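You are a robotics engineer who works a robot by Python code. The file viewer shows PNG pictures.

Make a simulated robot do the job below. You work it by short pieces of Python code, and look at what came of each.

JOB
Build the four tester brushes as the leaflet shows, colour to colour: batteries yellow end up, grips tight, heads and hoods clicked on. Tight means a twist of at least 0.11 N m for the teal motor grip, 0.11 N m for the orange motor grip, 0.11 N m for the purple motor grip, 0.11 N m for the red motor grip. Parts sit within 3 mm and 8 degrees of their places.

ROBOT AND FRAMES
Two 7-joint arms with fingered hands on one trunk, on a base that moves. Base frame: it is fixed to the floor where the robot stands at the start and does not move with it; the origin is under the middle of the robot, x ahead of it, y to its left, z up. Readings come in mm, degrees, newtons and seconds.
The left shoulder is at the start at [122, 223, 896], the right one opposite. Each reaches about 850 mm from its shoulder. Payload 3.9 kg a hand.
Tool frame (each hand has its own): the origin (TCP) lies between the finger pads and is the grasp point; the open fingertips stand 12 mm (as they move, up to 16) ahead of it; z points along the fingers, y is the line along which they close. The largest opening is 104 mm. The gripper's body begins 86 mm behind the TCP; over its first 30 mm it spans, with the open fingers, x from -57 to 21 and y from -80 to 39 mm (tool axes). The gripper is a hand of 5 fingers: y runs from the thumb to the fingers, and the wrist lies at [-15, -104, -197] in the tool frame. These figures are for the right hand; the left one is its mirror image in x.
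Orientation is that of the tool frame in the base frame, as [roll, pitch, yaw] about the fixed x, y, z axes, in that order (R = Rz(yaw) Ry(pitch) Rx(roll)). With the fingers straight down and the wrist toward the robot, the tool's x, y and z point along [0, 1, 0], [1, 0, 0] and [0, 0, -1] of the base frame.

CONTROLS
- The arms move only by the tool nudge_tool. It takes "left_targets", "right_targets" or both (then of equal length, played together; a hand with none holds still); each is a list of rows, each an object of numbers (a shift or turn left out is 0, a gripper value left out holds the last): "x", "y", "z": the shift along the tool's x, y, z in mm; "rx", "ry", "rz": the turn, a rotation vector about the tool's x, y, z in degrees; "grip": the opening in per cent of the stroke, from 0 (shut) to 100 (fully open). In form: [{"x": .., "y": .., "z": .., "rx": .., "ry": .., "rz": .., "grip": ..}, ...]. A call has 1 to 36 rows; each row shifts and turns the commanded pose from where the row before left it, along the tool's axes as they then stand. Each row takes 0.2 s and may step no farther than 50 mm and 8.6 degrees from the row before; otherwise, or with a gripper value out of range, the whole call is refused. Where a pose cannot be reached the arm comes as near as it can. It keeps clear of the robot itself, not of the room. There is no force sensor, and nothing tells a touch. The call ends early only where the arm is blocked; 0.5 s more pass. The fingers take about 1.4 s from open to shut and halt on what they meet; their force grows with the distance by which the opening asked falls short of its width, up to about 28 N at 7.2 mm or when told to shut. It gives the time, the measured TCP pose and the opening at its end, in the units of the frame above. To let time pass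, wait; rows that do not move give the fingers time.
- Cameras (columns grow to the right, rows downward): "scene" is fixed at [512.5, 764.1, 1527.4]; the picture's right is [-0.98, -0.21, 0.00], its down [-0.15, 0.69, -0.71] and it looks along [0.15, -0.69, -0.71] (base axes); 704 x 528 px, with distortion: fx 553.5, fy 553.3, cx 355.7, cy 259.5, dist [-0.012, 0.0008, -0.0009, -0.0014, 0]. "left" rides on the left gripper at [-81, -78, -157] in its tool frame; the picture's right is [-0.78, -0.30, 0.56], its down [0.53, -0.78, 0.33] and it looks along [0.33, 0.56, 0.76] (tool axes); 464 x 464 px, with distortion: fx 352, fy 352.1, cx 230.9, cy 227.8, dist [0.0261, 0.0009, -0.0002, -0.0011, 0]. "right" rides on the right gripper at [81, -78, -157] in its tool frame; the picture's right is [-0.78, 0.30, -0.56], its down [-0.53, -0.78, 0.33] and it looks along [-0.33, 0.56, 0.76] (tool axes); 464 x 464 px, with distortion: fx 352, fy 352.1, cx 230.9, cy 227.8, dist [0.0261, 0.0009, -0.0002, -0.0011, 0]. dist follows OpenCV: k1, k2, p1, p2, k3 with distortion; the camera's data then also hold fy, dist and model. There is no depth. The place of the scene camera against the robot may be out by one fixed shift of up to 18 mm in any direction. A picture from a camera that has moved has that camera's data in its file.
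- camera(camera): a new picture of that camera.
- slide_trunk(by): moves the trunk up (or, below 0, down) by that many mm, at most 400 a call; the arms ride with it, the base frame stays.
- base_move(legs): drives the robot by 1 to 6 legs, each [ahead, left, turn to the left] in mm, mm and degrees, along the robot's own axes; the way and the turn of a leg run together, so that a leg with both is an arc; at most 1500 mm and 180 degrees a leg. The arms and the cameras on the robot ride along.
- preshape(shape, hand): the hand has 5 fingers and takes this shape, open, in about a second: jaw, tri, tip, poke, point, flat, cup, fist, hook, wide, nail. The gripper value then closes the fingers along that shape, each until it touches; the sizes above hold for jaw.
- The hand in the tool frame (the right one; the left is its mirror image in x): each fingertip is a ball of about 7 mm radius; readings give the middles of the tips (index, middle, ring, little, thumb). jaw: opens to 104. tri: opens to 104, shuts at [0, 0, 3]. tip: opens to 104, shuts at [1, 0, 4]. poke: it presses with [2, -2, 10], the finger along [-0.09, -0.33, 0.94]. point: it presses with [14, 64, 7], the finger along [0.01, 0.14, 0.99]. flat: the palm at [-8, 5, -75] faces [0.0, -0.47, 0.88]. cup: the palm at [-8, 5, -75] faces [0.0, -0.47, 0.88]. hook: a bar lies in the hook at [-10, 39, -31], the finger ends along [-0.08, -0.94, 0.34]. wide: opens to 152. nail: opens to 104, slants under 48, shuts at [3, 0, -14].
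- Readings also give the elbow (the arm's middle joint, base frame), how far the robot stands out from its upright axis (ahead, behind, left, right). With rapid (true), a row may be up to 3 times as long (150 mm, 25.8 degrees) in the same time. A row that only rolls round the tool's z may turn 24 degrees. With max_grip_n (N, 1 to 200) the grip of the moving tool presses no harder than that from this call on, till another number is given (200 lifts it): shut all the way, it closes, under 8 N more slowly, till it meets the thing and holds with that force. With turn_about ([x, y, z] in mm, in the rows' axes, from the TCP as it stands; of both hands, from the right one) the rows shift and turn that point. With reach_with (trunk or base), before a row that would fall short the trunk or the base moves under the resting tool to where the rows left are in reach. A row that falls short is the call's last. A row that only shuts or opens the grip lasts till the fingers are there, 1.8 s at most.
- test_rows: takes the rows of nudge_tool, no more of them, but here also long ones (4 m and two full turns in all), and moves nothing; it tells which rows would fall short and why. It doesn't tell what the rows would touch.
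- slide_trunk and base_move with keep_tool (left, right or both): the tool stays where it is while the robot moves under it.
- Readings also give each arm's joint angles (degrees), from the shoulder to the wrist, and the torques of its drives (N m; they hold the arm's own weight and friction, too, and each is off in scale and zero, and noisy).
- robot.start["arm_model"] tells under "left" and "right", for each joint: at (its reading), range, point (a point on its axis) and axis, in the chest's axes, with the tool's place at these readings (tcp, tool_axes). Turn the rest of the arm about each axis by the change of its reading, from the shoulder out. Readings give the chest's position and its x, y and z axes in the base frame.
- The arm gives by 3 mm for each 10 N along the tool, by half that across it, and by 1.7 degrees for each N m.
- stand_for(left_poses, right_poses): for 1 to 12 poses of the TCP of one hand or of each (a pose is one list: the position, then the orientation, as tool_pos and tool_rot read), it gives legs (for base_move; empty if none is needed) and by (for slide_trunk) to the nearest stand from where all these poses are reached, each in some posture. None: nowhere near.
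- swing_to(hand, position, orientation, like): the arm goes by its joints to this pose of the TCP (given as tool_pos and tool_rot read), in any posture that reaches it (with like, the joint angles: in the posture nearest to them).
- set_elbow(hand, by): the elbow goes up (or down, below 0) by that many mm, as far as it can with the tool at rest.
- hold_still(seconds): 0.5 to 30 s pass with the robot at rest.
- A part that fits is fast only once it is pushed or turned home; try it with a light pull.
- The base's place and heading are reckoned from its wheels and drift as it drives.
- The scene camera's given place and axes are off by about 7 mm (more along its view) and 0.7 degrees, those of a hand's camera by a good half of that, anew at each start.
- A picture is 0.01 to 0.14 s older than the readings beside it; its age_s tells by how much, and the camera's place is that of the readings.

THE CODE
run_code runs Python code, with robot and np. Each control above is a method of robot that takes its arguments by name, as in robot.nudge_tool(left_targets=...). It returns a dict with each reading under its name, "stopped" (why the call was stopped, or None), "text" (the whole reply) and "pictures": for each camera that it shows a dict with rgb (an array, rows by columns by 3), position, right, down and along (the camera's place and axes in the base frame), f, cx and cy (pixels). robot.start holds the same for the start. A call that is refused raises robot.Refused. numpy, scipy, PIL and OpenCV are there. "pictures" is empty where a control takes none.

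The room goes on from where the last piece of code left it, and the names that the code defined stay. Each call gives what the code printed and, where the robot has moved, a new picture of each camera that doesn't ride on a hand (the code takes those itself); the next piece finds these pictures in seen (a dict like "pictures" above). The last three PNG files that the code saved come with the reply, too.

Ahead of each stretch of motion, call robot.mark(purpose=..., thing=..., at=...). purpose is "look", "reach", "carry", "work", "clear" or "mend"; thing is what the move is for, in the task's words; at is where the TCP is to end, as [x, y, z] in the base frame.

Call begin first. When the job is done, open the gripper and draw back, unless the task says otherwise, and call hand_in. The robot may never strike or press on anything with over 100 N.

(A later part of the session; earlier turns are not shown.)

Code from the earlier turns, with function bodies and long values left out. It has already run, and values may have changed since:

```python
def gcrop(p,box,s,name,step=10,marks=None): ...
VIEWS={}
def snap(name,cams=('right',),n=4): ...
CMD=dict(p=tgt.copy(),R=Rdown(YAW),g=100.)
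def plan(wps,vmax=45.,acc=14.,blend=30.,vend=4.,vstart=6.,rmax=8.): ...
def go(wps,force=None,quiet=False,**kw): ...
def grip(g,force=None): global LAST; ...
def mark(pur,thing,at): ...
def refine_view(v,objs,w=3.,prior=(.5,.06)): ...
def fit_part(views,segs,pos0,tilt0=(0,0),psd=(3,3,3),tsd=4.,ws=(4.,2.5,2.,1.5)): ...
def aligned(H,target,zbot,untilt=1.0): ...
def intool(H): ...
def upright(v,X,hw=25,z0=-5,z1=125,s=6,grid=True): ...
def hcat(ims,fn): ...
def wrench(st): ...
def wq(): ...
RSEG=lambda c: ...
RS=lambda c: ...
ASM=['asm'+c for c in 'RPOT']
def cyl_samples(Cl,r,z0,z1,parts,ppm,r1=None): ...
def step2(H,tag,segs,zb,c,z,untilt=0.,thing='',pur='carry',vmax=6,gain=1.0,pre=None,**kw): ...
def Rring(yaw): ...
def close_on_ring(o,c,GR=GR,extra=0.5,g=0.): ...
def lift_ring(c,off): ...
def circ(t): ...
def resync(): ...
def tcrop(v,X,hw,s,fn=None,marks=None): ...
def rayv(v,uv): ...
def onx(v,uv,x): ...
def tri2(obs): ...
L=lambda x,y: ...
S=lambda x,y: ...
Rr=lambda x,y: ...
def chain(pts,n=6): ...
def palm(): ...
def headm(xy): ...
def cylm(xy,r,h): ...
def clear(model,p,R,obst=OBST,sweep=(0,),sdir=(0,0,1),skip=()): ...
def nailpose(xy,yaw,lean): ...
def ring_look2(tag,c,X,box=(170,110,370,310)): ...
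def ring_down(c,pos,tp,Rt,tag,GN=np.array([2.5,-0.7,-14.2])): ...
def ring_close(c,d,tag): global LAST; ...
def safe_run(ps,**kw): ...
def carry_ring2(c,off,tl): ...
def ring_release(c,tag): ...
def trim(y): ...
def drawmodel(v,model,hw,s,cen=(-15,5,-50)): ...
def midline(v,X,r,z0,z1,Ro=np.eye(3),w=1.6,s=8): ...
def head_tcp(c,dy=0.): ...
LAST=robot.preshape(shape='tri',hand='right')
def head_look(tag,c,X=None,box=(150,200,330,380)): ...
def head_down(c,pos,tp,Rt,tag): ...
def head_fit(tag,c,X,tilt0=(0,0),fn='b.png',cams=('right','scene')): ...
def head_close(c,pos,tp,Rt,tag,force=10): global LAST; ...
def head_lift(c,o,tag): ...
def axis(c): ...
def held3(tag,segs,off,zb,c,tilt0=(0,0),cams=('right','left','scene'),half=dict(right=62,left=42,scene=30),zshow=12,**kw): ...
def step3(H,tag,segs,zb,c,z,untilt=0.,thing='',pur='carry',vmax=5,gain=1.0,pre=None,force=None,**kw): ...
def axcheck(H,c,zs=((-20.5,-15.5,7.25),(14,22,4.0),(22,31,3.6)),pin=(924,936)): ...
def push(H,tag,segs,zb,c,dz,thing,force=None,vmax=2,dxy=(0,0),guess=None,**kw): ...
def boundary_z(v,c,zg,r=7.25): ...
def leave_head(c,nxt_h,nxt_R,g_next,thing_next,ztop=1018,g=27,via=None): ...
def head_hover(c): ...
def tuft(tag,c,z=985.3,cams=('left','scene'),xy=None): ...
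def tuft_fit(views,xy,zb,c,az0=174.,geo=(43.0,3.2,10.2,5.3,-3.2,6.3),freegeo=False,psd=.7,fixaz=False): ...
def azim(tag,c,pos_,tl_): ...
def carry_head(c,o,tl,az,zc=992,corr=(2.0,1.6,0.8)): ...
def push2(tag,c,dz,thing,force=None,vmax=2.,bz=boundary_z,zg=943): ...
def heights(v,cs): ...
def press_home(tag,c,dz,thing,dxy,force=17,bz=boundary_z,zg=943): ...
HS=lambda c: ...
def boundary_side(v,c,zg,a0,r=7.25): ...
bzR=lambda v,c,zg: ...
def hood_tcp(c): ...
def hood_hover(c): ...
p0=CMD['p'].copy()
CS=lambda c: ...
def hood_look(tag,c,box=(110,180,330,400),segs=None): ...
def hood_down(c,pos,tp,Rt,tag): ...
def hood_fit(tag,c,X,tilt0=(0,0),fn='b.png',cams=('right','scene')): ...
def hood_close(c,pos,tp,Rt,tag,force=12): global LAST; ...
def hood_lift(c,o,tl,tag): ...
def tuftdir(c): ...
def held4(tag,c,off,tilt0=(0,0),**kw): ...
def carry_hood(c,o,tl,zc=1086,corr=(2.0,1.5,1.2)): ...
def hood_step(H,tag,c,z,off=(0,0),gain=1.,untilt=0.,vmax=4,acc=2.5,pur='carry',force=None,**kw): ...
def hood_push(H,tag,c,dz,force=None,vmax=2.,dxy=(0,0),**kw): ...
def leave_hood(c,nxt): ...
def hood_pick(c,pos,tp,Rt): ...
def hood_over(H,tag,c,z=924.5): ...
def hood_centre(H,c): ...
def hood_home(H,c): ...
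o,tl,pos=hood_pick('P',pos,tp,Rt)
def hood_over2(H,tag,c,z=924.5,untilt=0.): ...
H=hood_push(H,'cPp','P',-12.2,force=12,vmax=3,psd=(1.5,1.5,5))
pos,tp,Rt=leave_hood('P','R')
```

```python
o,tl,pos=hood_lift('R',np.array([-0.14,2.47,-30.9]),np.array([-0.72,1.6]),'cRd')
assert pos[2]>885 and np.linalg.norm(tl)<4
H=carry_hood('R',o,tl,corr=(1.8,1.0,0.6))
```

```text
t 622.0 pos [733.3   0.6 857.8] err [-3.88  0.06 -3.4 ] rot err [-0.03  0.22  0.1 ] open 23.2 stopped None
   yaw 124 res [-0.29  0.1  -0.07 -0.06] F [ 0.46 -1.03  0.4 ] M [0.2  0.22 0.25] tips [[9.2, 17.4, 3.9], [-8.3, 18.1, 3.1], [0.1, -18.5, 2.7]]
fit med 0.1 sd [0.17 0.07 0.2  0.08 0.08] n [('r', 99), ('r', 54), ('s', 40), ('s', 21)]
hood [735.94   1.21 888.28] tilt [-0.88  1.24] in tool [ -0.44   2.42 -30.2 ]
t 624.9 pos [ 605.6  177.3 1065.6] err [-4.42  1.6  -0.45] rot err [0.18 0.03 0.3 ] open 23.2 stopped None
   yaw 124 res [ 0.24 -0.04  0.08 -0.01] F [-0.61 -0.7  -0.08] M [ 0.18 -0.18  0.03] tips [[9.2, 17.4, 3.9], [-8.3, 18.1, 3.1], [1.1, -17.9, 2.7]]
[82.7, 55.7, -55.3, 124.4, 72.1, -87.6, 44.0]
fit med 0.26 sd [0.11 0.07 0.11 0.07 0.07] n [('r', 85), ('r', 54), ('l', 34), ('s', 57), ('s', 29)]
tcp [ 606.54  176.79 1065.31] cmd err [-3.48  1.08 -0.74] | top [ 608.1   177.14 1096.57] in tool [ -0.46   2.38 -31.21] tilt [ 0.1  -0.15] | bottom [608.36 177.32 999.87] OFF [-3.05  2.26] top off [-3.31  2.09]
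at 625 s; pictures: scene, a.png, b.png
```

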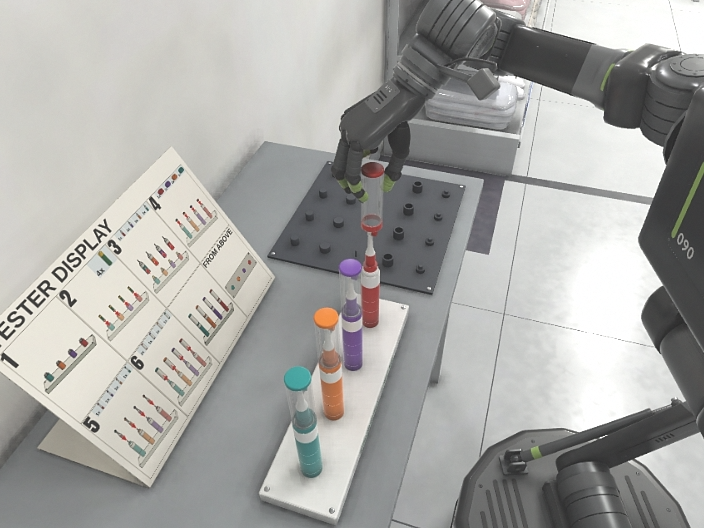

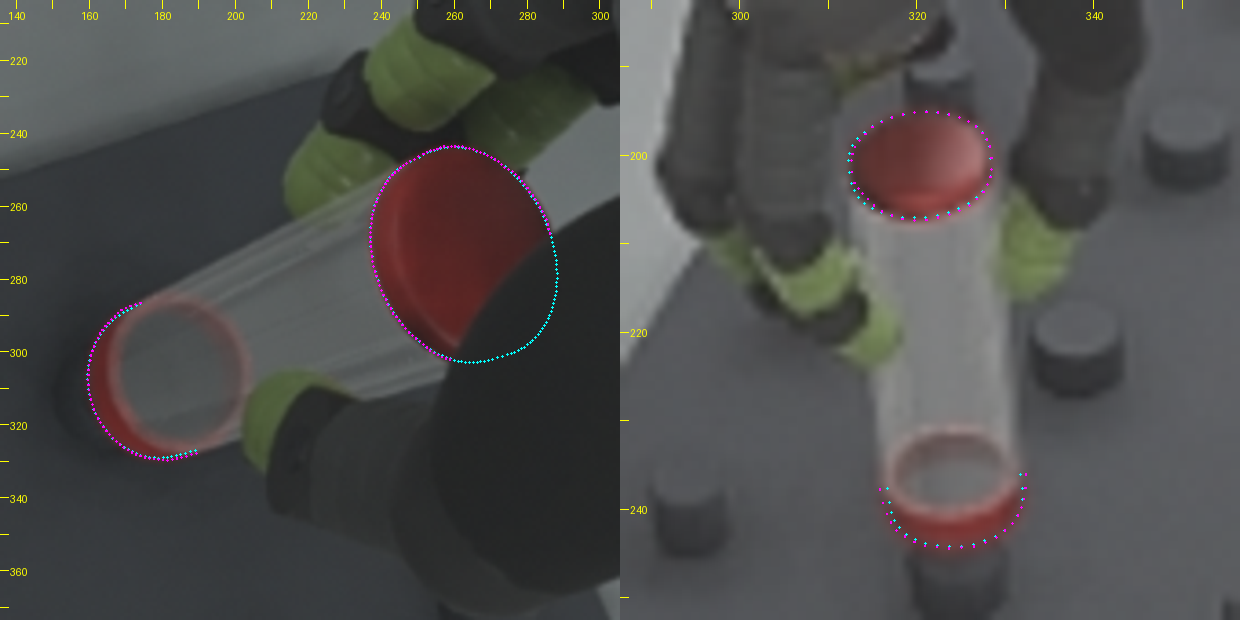

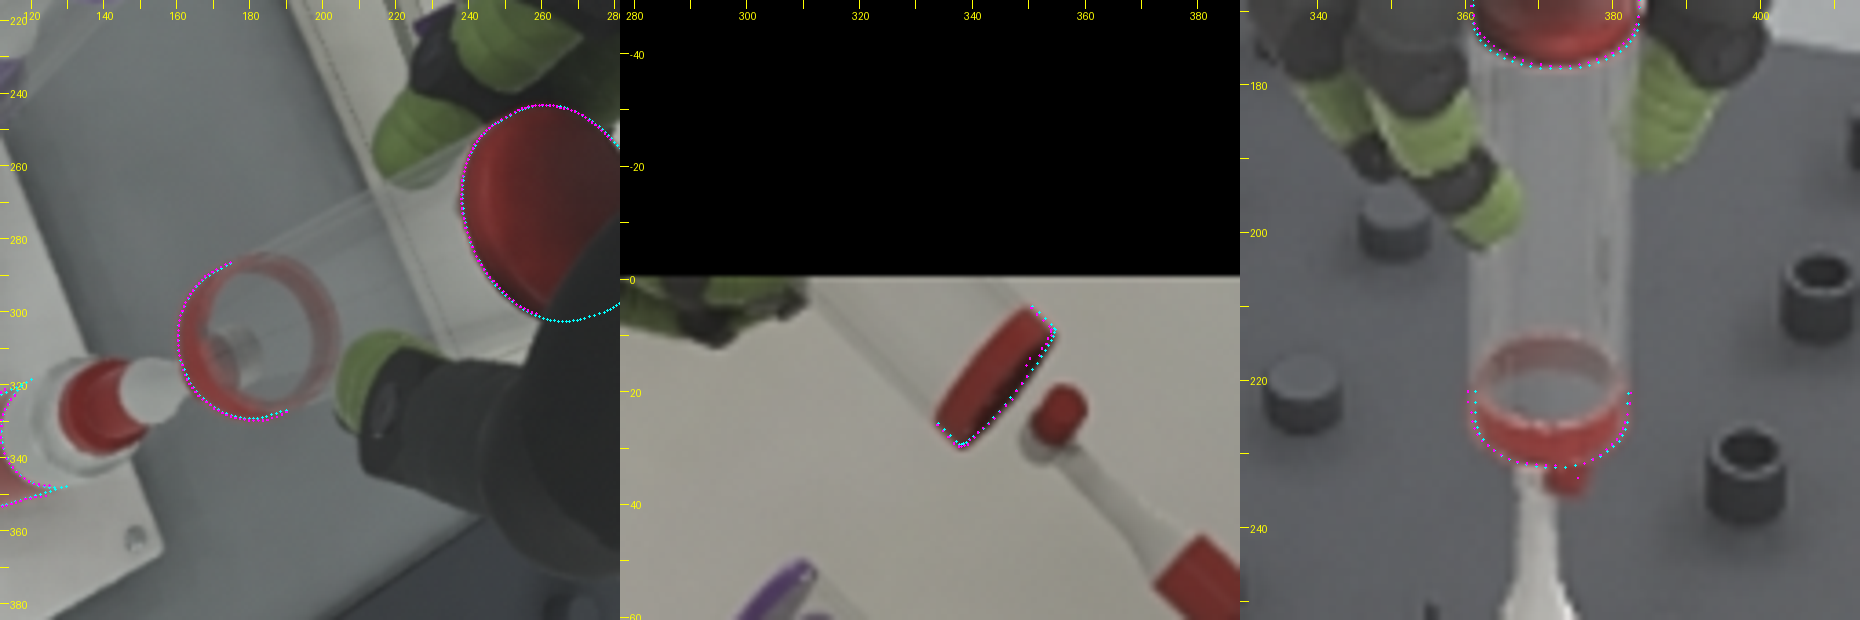

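```python
w2=aligned(H,axis('R')+[-2.0,1.2],992,0.); w3=aligned(H,axis('R')+[-0.4,1.0],924.5,0.)
mark('carry','red hood',w3[0]); go([w2,w3],vmax=11,acc=3,vstart=3,vend=1.5,blend=4)
snap('cRi',('right','left','scene')); wq(); H=held4('cRi','R',intool(H),H['tilt'])
```

```text
t 627.2 pos [609.2 176.1 990.2] err [-3.47  1.66 -0.48] rot err [0.18 0.03 0.3 ] open 23.2 stopped None
   yaw 124 res [ 0.28 -0.06  0.09  0.02] F [-0.69 -0.33 -0.75] M [ 0.19 -0.25 -0.03] tips [[9.2, 17.4, 3.9], [-8.3, 18.1, 3.1], [1.1, -17.9, 2.7]]
fit med 0.19 sd [0.09 0.07 0.09 0.07 0.07] n [('r', 85), ('r', 47), ('l', 25), ('l', 34), ('s', 51), ('s', 21)]
tcp [609.14 175.07 989.29] cmd err [-3.53  0.63 -1.39] | top [ 610.53  175.39 1020.62] in tool [ -0.4    2.19 -31.28] tilt [ 0.16 -0.17] | bottom [610.81 175.66 923.92] OFF [-0.6   0.61] top off [-0.89  0.33]
at 627 s; pictures: scene, b.png
```

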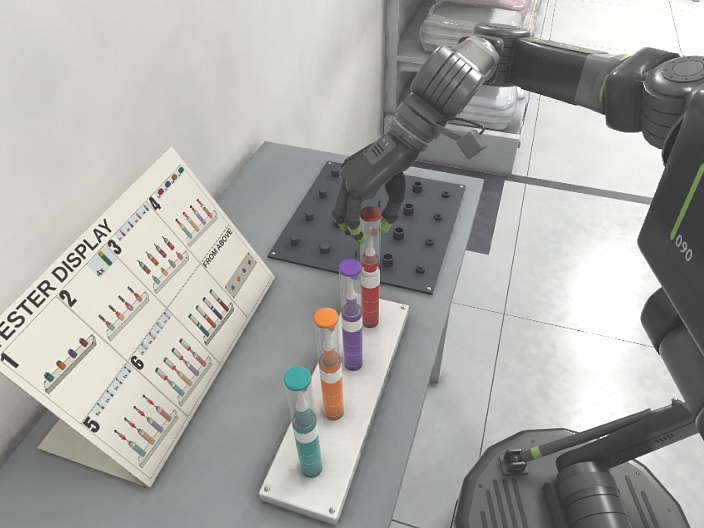

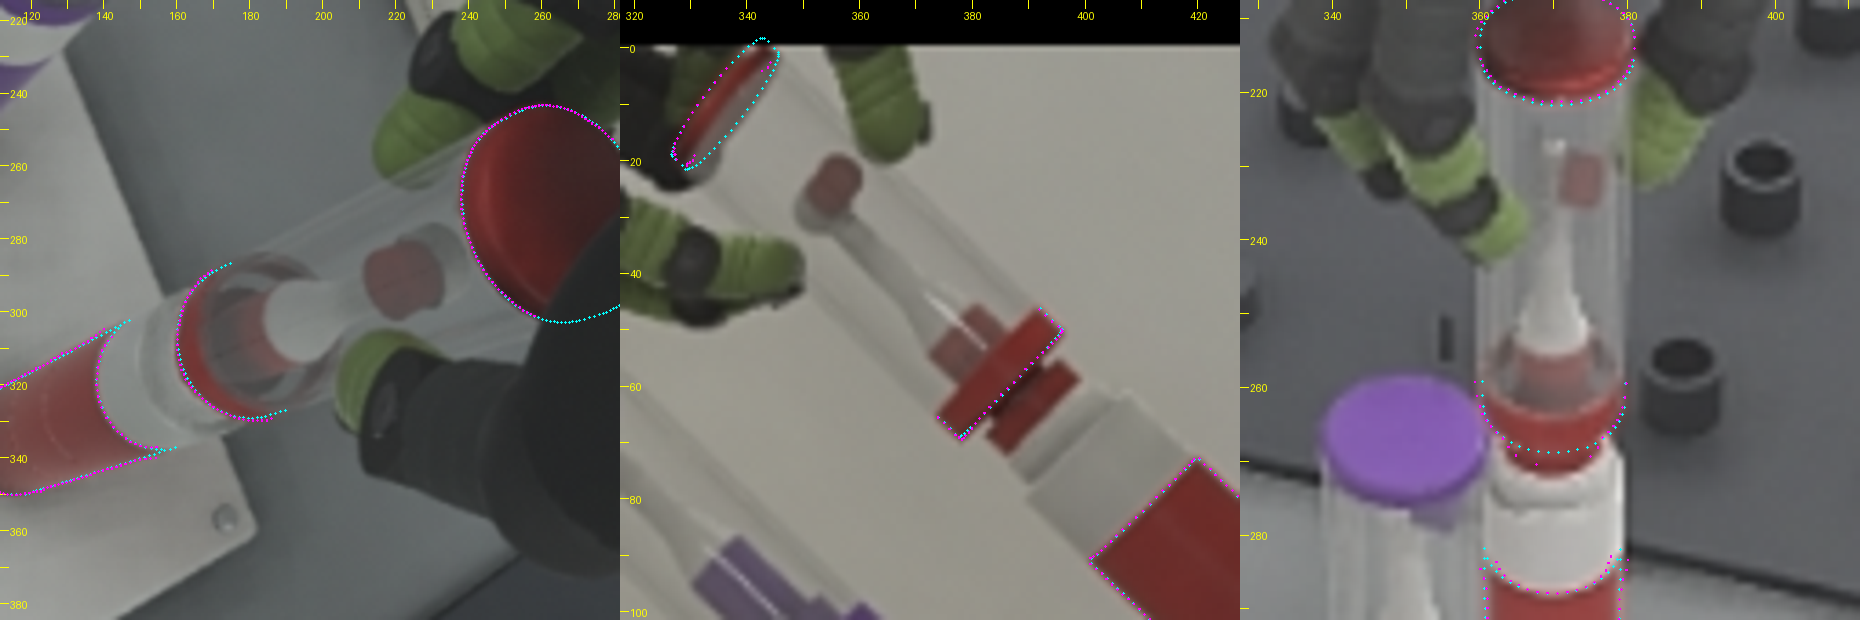

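```python
H=hood_step(H,'cRl','R',913.7,gain=0.7,vmax=3.5)
if np.linalg.norm(H['bot'][:2]-axis('R'))<0.9 and H['bot'][2]<914.8:
    H=hood_home(H,'R')
```

```text
t 628.3 pos [610.1 175.  979.6] err [-3.    0.99 -0.87] rot err [ 0.1  -0.03  0.3 ] open 23.2 stopped None
   yaw 124 res [ 0.02 -0.06  0.07  0.02] F [-0.04 -0.54 -0.62] M [ 0.2  -0.12  0.02] tips [[9.2, 17.4, 3.9], [-8.3, 18.1, 3.1], [1.1, -17.9, 2.7]]
fit med 0.18 sd [0.09 0.07 0.09 0.07 0.07] n [('r', 86), ('r', 54), ('l', 45), ('l', 34), ('s', 51), ('s', 21)]
tcp [610.33 175.06 978.61] cmd err [-2.77  1.05 -1.85] | top [ 611.86  175.41 1009.73] in tool [ -0.48   2.35 -31.07] tilt [ 0.04 -0.26] | bottom [612.3  175.47 913.04] OFF [0.89 0.41] top off [0.44 0.35]
at 628 s; pictures: scene, b.png
```

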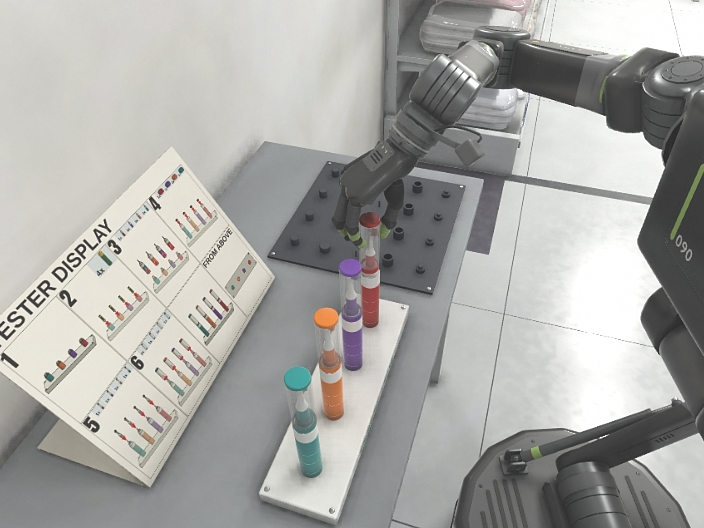

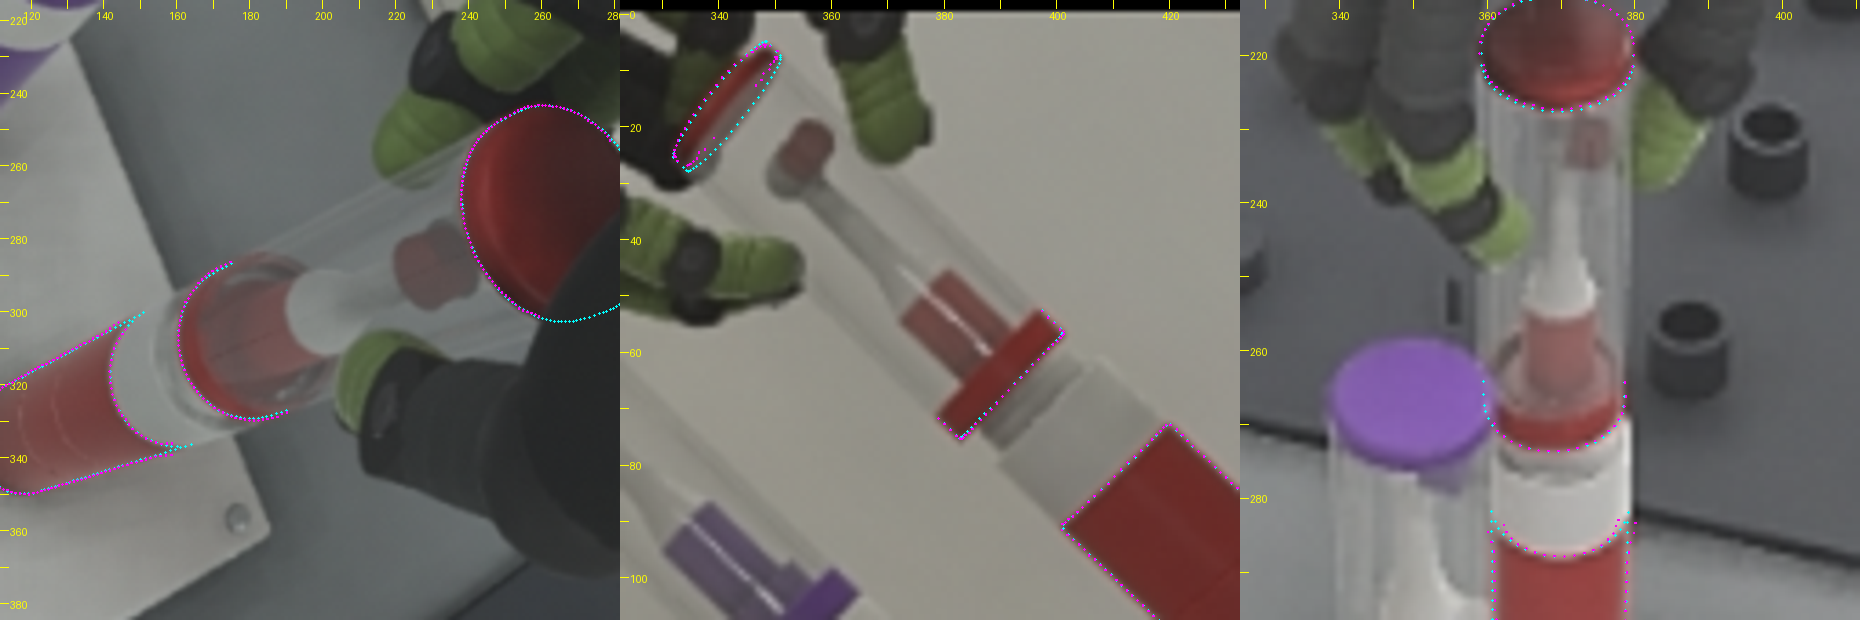

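```python
H=hood_step(H,'cRl2','R',912.6,off=(-0.3,0.05),gain=0.7,vmax=2)
if np.linalg.norm(H['bot'][:2]-axis('R')-[-0.25,0.05])<0.85:
    H=hood_home(H,'R')
```

```text
t 629.0 pos [609.1 173.8 978.5] err [-3.16  0.04 -1.53] rot err [ 0.23 -0.05  0.3 ] open 23.2 stopped None
   yaw 124 res [ 0.1  -0.09  0.11  0.04] F [-0.12  0.12 -0.75] M [ 0.13 -0.18 -0.04] tips [[9.2, 17.4, 3.9], [-8.3, 18.1, 3.1], [1.1, -17.9, 2.7]]
fit med 0.14 sd [0.09 0.07 0.09 0.07 0.06] n [('r', 89), ('r', 48), ('l', 43), ('l', 34), ('s', 51), ('s', 24)]
tcp [609.09 173.75 978.46] cmd err [-3.17 -0.01 -1.57] | top [ 610.6   174.09 1009.61] in tool [ -0.45   2.33 -31.1 ] tilt [ 0.13 -0.24] | bottom [611.   174.31 912.91] OFF [-0.41 -0.74] top off [-0.81 -0.97]
t 630.1 pos [608.7 174.3 972.5] err [-3.77  0.17 -2.22] rot err [0.12 0.11 0.4 ] open 22.3 stopped None
   yaw 124 res [-0.24 -0.06  0.09 -0.03] F [ 0.84 -0.62 -0.58] M [0.21 0.03 0.15] tips [[9.2, 17.4, 3.9], [-8.3, 18.1, 3.1], [1.1, -17.9, 2.7]]
fit med 0.09 sd [0.09 0.06 0.09 0.07 0.06] n [('r', 87), ('r', 47), ('l', 42), ('l', 34), ('s', 51), ('s', 24)]
tcp [609.75 174.21 972.33] cmd err [-2.71  0.08 -2.39] | top [ 610.51  174.59 1003.87] in tool [  0.02   1.72 -31.5 ] tilt [ 0.42 -0.51] | bottom [611.36 175.3  907.17] OFF [-0.05  0.24] top off [-0.9  -0.46]
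t 631.6 pos [609.8 175.2 968.4] err [-2.99  0.95  4.86] rot err [ 0.46 -0.38  0.3 ] open 22.0 stopped None
   yaw 124 res [-0.34  0.7  -0.77 -0.09] F [  0.09   0.73 -12.99] M [ 0.15 -0.21  0.  ] tips [[9.2, 17.4, 3.9], [-8.3, 18.1, 3.1], [1.1, -17.9, 2.7]]
fit med 0.08 sd [0.09 0.06 0.09 0.07 0.06] n [('r', 86), ('r', 51), ('l', 40), ('l', 34), ('s', 51), ('s', 25)]
tcp [609.62 174.64 968.39] cmd err [-3.17  0.39  4.84] | top [ 611.15  175.2  1000.69] in tool [ -0.29   2.78 -32.23] tilt [-0.01  0.1 ] | bottom [610.97 175.18 903.99] OFF [-0.44  0.13] top off [-0.26  0.15]
at 632 s; pictures: scene, b.png, a.png
```

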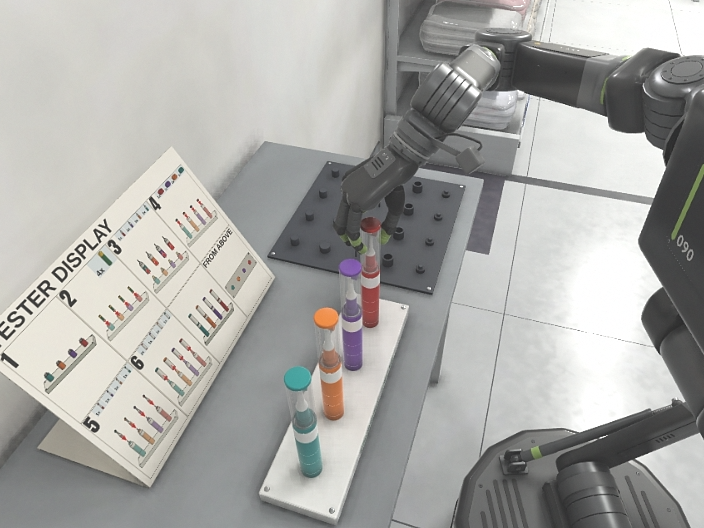

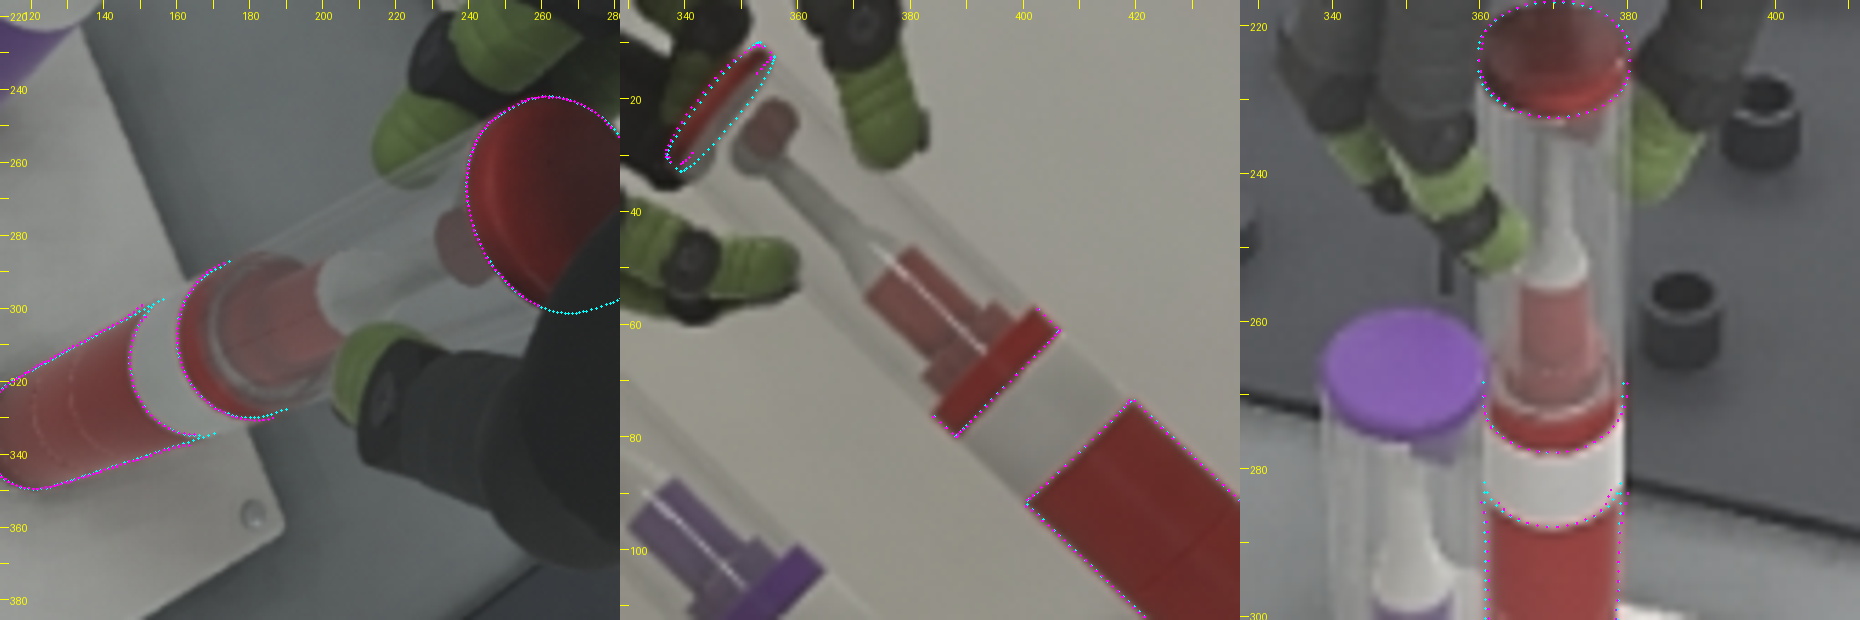

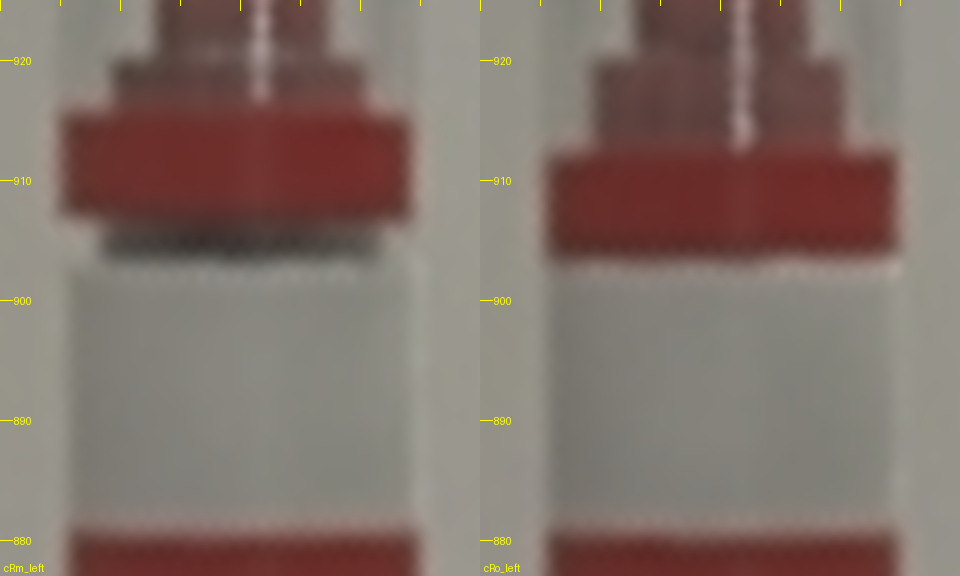

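```python
H=hood_push(H,'cRp','R',-11.8,force=12,vmax=3,psd=(1.5,1.5,5))
assert H['bot'][2]<904.5 and wrench(LAST)[1][2]>2.5
p0=CMD['p'].copy(); end=np.array([625.,10,1040]); mark('clear','red hood',end); grip(40,force=28)
safe_run(plan([([p0[0],p0[1],1038],None,40),([618,100,1040],None,60),(end,None,100)],blend=[9,30],vmax=35,acc=8,vstart=5,vend=3))
snap('fin',('left','scene','right'),n=8); refine_view('fin_left',ASM)
for c in 'TOPR':
    pos,tl,M=fit_part(['fin_left','fin_scene'],CS(c),np.r_[axis(c),1000.7],psd=(1.5,1.5,1.5),tsd=2)
    print(c,'hood top',pos,'off',pos[:2]-axis(c),'tilt',tl,'| hood foot %.2f head boundary %.2f grip boundary %.2f'%(boundary_z('fin_left',c,902,14.5),boundary_z('fin_left',c,942.5),boundary_z('fin_left',c,881,14.5)))
hcat([upright('fin_left',np.r_[axis(c),900],24,-125,108,4.2) for c in 'TOPR']+[gcrop(VIEWS['fin_scene'],(240,190,420,500),3.15,None,step=0)],'a.png')
```

```text
t 633.5 pos [611.1 174.7 973.9] err [-1.69  0.45 -1.44] rot err [ 0.23 -0.05  0.3 ] open 21.3 stopped None
   yaw 124 res [-0.17  0.01  0.12 -0.04] F [ 0.68 -0.67 -0.6 ] M [0.24 0.06 0.19] tips [[9.2, 17.4, 3.9], [-9.0, 18.4, 4.3], [-0.2, -18.6, 3.0]]
fit med 0.11 sd [0.09 0.07 0.09 0.07 0.06] n [('r', 90), ('r', 51), ('l', 41), ('l', 34), ('s', 51), ('s', 24)]
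tcp [610.19 174.53 973.89] cmd err [-2.6   0.28 -1.45] | top [ 611.09  174.68 1004.82] in tool [ -0.25   1.73 -30.89] tilt [ 0.59 -0.06] | bottom [611.19 175.67 908.12] OFF [-0.22  0.61] top off [-0.33 -0.38]
Traceback (most recent call last):
  File "code209", line 2, in <module>
    assert H['bot'][2]<904.5 and wrench(LAST)[1][2]>2.5
           ^^^^^^^^^^^^^^^^^^^^^^^^^^^^^^^^^^^^^^^^^^^^
AssertionError
at 634 s; pictures: scene, b.png
```

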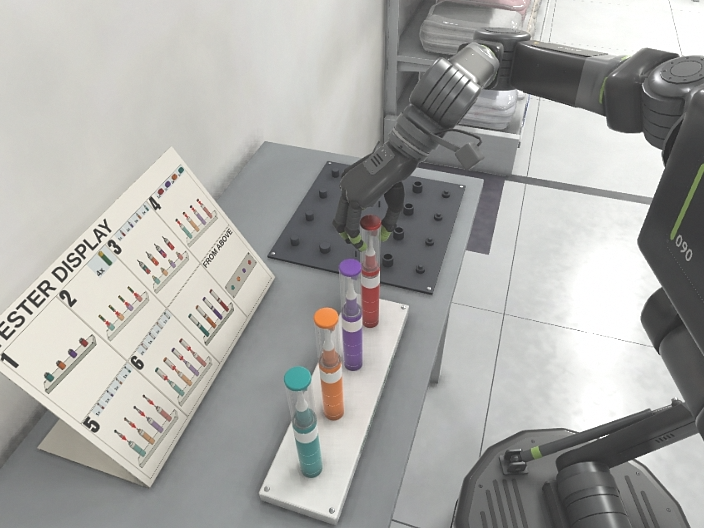

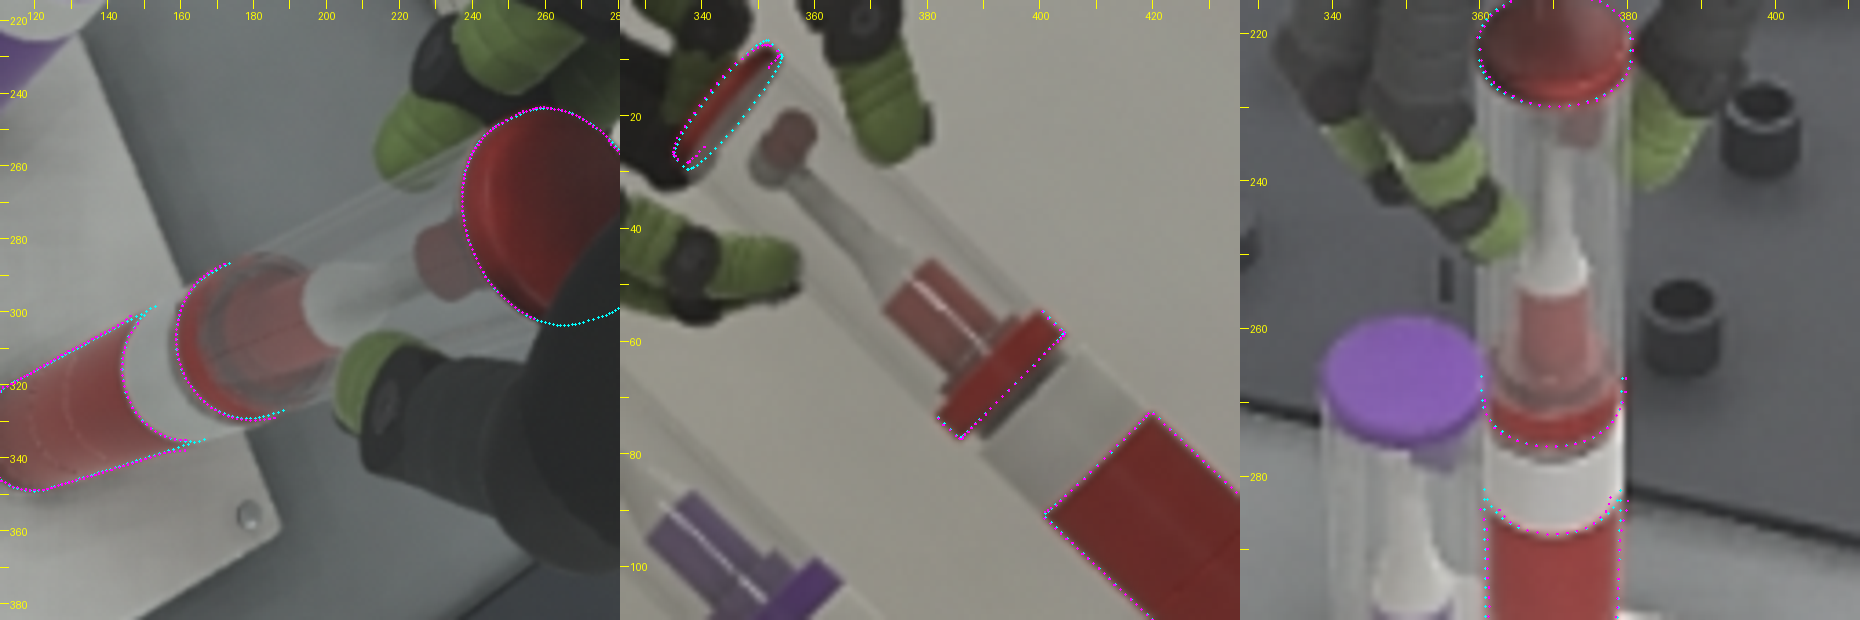

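```python
import inspect
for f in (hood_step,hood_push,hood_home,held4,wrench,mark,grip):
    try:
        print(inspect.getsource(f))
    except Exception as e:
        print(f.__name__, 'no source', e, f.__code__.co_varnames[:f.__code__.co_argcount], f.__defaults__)
print(CMD)
print({k:(v if not hasattr(v,'shape') or v.size<10 else v.shape) for k,v in H.items()})
print(wrench(LAST))
```

```text
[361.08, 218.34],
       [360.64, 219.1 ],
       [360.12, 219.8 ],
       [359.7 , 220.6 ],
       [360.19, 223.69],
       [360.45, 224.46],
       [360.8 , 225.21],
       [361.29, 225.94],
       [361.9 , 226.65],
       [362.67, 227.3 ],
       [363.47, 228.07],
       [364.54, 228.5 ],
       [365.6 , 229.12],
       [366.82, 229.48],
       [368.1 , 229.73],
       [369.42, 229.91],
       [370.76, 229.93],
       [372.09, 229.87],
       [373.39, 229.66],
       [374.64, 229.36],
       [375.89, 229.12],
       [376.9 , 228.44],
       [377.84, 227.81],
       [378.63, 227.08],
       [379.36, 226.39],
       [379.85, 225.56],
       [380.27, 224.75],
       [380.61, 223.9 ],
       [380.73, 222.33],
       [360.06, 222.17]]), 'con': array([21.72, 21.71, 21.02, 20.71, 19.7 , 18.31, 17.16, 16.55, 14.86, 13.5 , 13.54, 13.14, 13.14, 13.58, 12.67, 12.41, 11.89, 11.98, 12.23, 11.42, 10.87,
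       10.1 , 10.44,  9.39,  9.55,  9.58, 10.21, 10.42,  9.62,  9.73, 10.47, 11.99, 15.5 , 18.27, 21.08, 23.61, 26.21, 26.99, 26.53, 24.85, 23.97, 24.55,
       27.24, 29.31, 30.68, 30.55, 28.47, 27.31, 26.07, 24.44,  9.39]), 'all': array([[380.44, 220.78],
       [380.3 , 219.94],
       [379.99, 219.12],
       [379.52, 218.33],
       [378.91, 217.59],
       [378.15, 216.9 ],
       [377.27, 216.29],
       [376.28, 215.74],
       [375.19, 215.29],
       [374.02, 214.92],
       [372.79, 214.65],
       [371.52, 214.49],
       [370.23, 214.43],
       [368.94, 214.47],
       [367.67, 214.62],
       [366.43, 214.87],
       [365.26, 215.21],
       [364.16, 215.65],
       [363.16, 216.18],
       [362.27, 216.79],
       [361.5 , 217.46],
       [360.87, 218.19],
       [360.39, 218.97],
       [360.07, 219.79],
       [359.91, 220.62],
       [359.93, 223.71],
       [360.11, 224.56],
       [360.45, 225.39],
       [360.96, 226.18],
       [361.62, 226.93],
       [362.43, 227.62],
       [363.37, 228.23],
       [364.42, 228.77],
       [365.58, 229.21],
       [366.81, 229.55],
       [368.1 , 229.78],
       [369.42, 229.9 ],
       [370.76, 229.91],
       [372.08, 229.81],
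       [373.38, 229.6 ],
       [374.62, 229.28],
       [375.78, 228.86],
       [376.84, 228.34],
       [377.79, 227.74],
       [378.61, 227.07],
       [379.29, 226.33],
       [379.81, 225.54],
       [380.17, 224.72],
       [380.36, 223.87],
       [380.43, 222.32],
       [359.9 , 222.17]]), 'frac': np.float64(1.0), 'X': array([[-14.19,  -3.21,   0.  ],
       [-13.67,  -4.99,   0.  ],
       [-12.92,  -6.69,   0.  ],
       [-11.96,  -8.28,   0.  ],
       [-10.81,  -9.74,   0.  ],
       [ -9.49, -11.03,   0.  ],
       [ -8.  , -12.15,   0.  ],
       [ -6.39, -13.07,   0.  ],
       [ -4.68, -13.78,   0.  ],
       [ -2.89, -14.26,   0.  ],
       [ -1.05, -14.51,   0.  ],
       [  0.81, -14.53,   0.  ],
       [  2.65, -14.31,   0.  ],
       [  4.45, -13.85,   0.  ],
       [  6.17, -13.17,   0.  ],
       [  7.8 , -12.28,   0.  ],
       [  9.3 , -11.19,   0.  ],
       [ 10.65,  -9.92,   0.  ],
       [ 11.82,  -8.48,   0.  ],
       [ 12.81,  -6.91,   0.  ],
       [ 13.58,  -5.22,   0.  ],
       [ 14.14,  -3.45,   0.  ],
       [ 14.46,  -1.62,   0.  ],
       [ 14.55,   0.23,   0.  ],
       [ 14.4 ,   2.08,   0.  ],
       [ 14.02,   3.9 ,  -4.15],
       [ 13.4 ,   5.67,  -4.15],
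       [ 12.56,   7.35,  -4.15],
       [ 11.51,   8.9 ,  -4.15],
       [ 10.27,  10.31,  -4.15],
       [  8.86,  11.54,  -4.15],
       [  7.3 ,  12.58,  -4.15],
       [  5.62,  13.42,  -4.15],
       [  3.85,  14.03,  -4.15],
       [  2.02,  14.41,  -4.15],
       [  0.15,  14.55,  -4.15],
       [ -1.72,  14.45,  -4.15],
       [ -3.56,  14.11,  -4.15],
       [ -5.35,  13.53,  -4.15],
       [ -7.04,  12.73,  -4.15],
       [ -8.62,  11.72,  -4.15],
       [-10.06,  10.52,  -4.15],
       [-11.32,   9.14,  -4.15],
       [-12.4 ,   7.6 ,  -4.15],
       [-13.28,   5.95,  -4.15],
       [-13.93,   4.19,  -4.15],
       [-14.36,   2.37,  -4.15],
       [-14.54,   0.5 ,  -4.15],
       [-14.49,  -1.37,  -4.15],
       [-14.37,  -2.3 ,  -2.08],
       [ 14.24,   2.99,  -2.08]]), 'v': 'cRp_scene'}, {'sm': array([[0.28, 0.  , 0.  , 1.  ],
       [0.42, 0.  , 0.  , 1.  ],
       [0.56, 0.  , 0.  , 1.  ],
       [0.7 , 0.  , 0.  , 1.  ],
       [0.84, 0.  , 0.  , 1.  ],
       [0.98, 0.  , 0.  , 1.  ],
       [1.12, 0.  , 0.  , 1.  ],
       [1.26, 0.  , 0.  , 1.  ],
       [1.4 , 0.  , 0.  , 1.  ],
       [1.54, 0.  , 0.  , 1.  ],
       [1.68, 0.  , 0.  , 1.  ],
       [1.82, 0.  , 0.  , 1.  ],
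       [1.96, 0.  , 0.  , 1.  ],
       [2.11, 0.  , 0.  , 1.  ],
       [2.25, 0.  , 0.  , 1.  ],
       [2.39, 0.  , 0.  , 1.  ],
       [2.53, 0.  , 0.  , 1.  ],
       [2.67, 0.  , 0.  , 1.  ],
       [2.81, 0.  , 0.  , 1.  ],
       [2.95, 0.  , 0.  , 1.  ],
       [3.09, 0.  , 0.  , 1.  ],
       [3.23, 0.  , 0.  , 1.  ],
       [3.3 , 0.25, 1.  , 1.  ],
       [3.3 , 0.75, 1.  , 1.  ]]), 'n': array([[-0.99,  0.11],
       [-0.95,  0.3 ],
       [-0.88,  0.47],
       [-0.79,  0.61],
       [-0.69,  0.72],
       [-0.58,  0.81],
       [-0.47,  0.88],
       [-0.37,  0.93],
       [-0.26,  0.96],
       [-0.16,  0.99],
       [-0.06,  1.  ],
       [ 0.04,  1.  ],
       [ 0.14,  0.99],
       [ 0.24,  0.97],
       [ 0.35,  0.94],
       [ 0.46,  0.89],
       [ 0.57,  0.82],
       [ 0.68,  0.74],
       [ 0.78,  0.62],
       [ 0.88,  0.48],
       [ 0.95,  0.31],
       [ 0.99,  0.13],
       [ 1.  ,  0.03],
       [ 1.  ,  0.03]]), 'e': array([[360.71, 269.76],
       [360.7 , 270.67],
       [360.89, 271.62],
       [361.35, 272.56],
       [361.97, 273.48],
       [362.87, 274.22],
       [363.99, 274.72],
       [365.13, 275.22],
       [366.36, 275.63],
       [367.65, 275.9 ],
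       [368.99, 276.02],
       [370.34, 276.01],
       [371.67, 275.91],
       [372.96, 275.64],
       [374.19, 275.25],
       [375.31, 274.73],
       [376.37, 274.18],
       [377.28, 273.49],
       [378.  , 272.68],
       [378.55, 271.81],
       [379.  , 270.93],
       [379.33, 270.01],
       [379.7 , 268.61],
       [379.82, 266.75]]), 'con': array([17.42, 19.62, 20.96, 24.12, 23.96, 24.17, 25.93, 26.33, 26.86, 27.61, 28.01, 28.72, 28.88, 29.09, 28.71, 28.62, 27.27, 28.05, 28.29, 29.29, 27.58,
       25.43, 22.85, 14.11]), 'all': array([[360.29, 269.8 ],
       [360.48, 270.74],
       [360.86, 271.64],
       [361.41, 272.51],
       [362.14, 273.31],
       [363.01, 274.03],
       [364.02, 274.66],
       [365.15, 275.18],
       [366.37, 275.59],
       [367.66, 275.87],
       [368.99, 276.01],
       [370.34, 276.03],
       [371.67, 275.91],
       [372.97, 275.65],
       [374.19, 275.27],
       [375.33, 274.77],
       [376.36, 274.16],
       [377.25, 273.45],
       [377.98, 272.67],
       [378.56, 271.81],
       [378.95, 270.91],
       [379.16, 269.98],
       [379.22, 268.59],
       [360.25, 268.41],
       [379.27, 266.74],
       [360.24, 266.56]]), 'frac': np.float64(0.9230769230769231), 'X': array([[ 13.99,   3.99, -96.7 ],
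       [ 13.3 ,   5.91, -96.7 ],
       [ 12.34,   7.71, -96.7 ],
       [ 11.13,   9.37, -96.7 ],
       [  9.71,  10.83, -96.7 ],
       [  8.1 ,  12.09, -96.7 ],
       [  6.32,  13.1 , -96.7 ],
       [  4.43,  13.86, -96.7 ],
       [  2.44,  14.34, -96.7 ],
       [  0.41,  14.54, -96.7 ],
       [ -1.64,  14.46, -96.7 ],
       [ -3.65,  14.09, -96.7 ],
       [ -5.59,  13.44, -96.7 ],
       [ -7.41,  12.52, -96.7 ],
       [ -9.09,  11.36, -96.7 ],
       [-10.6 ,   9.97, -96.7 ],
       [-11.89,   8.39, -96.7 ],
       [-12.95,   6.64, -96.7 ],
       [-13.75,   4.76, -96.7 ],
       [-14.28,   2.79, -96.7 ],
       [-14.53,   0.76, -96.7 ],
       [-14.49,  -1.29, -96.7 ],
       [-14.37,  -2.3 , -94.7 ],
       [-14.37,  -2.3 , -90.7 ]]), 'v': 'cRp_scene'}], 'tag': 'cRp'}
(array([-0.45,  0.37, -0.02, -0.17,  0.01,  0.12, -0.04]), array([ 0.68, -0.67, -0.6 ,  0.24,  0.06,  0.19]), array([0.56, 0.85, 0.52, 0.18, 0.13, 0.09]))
at 634 s; pictures: none, as the robot has not moved
```

```python
import inspect
H=hood_step(H,'cRq','R',914.0,off=(-0.3,0.05),gain=0.7,vmax=3,pur='mend',psd=(1.5,1.5,3))
```

```text
t 634.4 pos [610.5 173.  978.9] err [-2.24 -0.86 -2.32] rot err [ 0.23 -0.05  0.3 ] open 21.3 stopped None
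   yaw 124 res [ 0.01  0.09 -0.09 -0.05] F [-0.38 -1.39  1.29] M [0.07 0.13 0.13] tips [[9.2, 17.4, 3.9], [-9.0, 18.4, 4.3], [-0.2, -18.6, 3.0]]
fit med 0.25 sd [0.09 0.07 0.09 0.07 0.07] n [('r', 84), ('r', 55), ('l', 39), ('l', 34), ('s', 51), ('s', 23)]
tcp [610.   173.43 978.59] cmd err [-2.74 -0.43 -2.63] | top [ 611.14  173.25 1009.41] in tool [ -0.68   1.73 -30.78] tilt [1.26 0.2 ] | bottom [610.8  175.37 912.73] OFF [-0.62  0.32] top off [-0.27 -1.81]
at 634 s; pictures: scene, b.png
```

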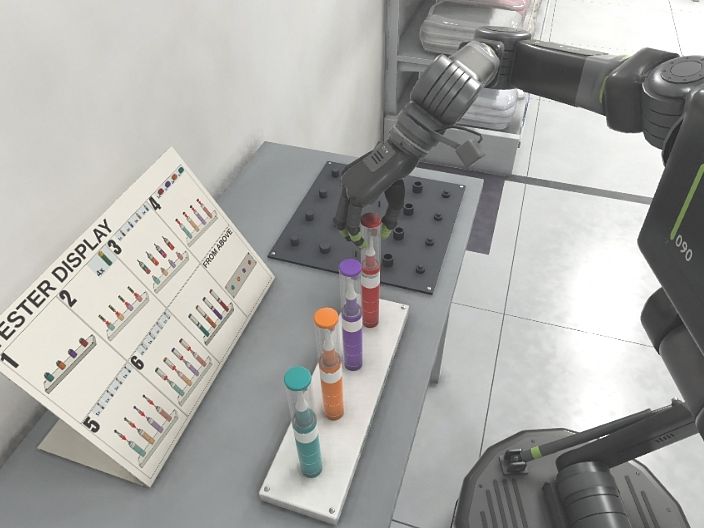

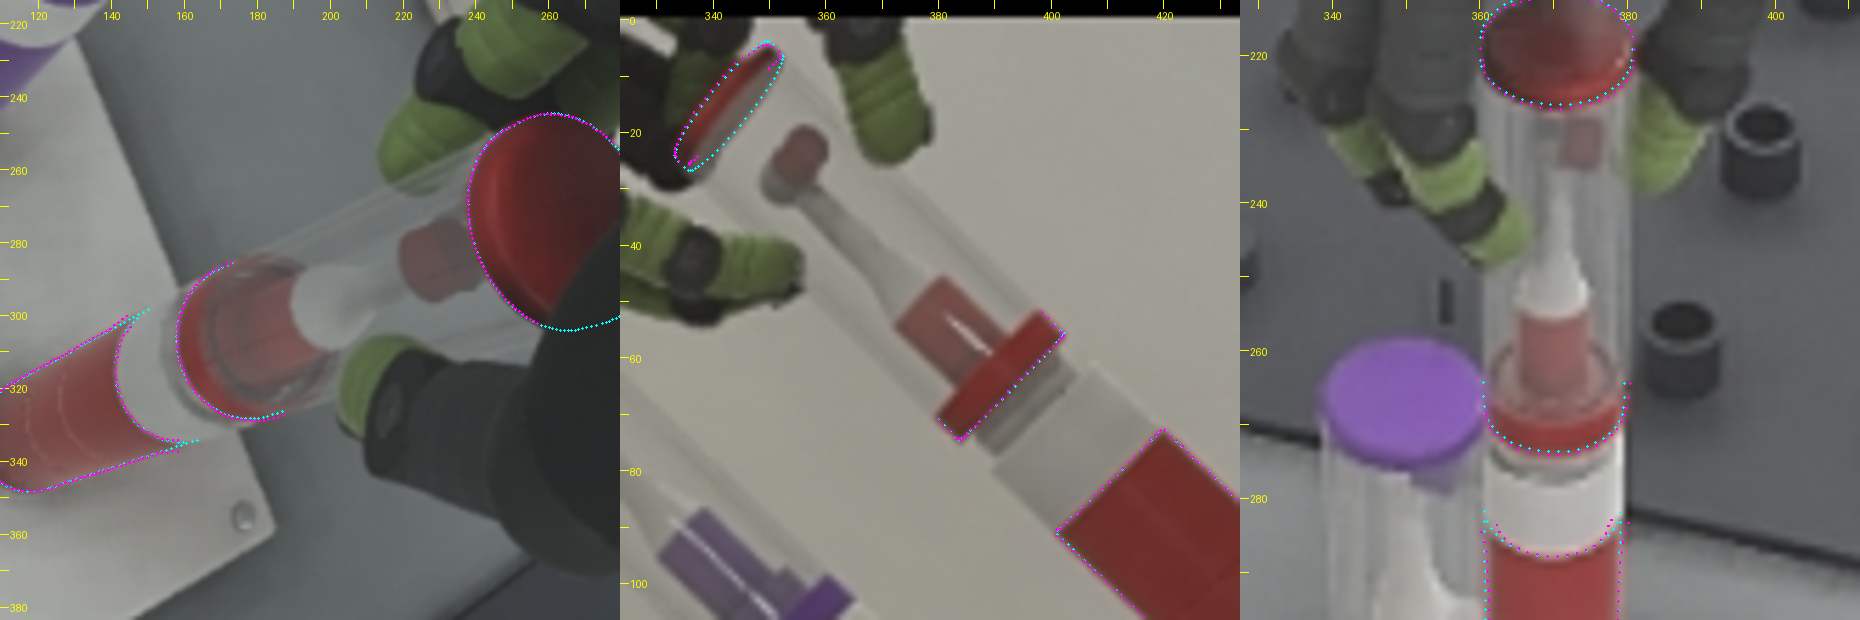

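```python
H=hood_step(H,'cRr','R',907.6,off=(-0.2,0.0),gain=0.6,untilt=0.4,vmax=2,pur='mend',psd=(1.5,1.5,3))
```

```text
t 635.3 pos [609.4 173.  974.6] err [-3.49 -1.25 -1.51] rot err [ 0.21 -0.09  0.3 ] open 21.3 stopped None
   yaw 124 res [ 0.2  -0.06  0.08 -0.04] F [-0.39 -0.5  -1.02] M [ 0.2  -0.22  0.06] tips [[9.2, 17.4, 3.9], [-9.0, 18.4, 4.3], [-0.2, -18.6, 3.0]]
fit med 0.09 sd [0.09 0.06 0.09 0.07 0.06] n [('r', 84), ('r', 51), ('l', 42), ('l', 34), ('s', 51), ('s', 24)]
tcp [609.96 173.48 974.19] cmd err [-2.93 -0.77 -1.92] | top [ 611.15  173.45 1004.88] in tool [ -0.84   1.75 -30.66] tilt [0.75 0.1 ] | bottom [610.98 174.72 908.19] OFF [-0.43 -0.33] top off [-0.26 -1.6 ]
at 635 s; pictures: scene, b.png
```

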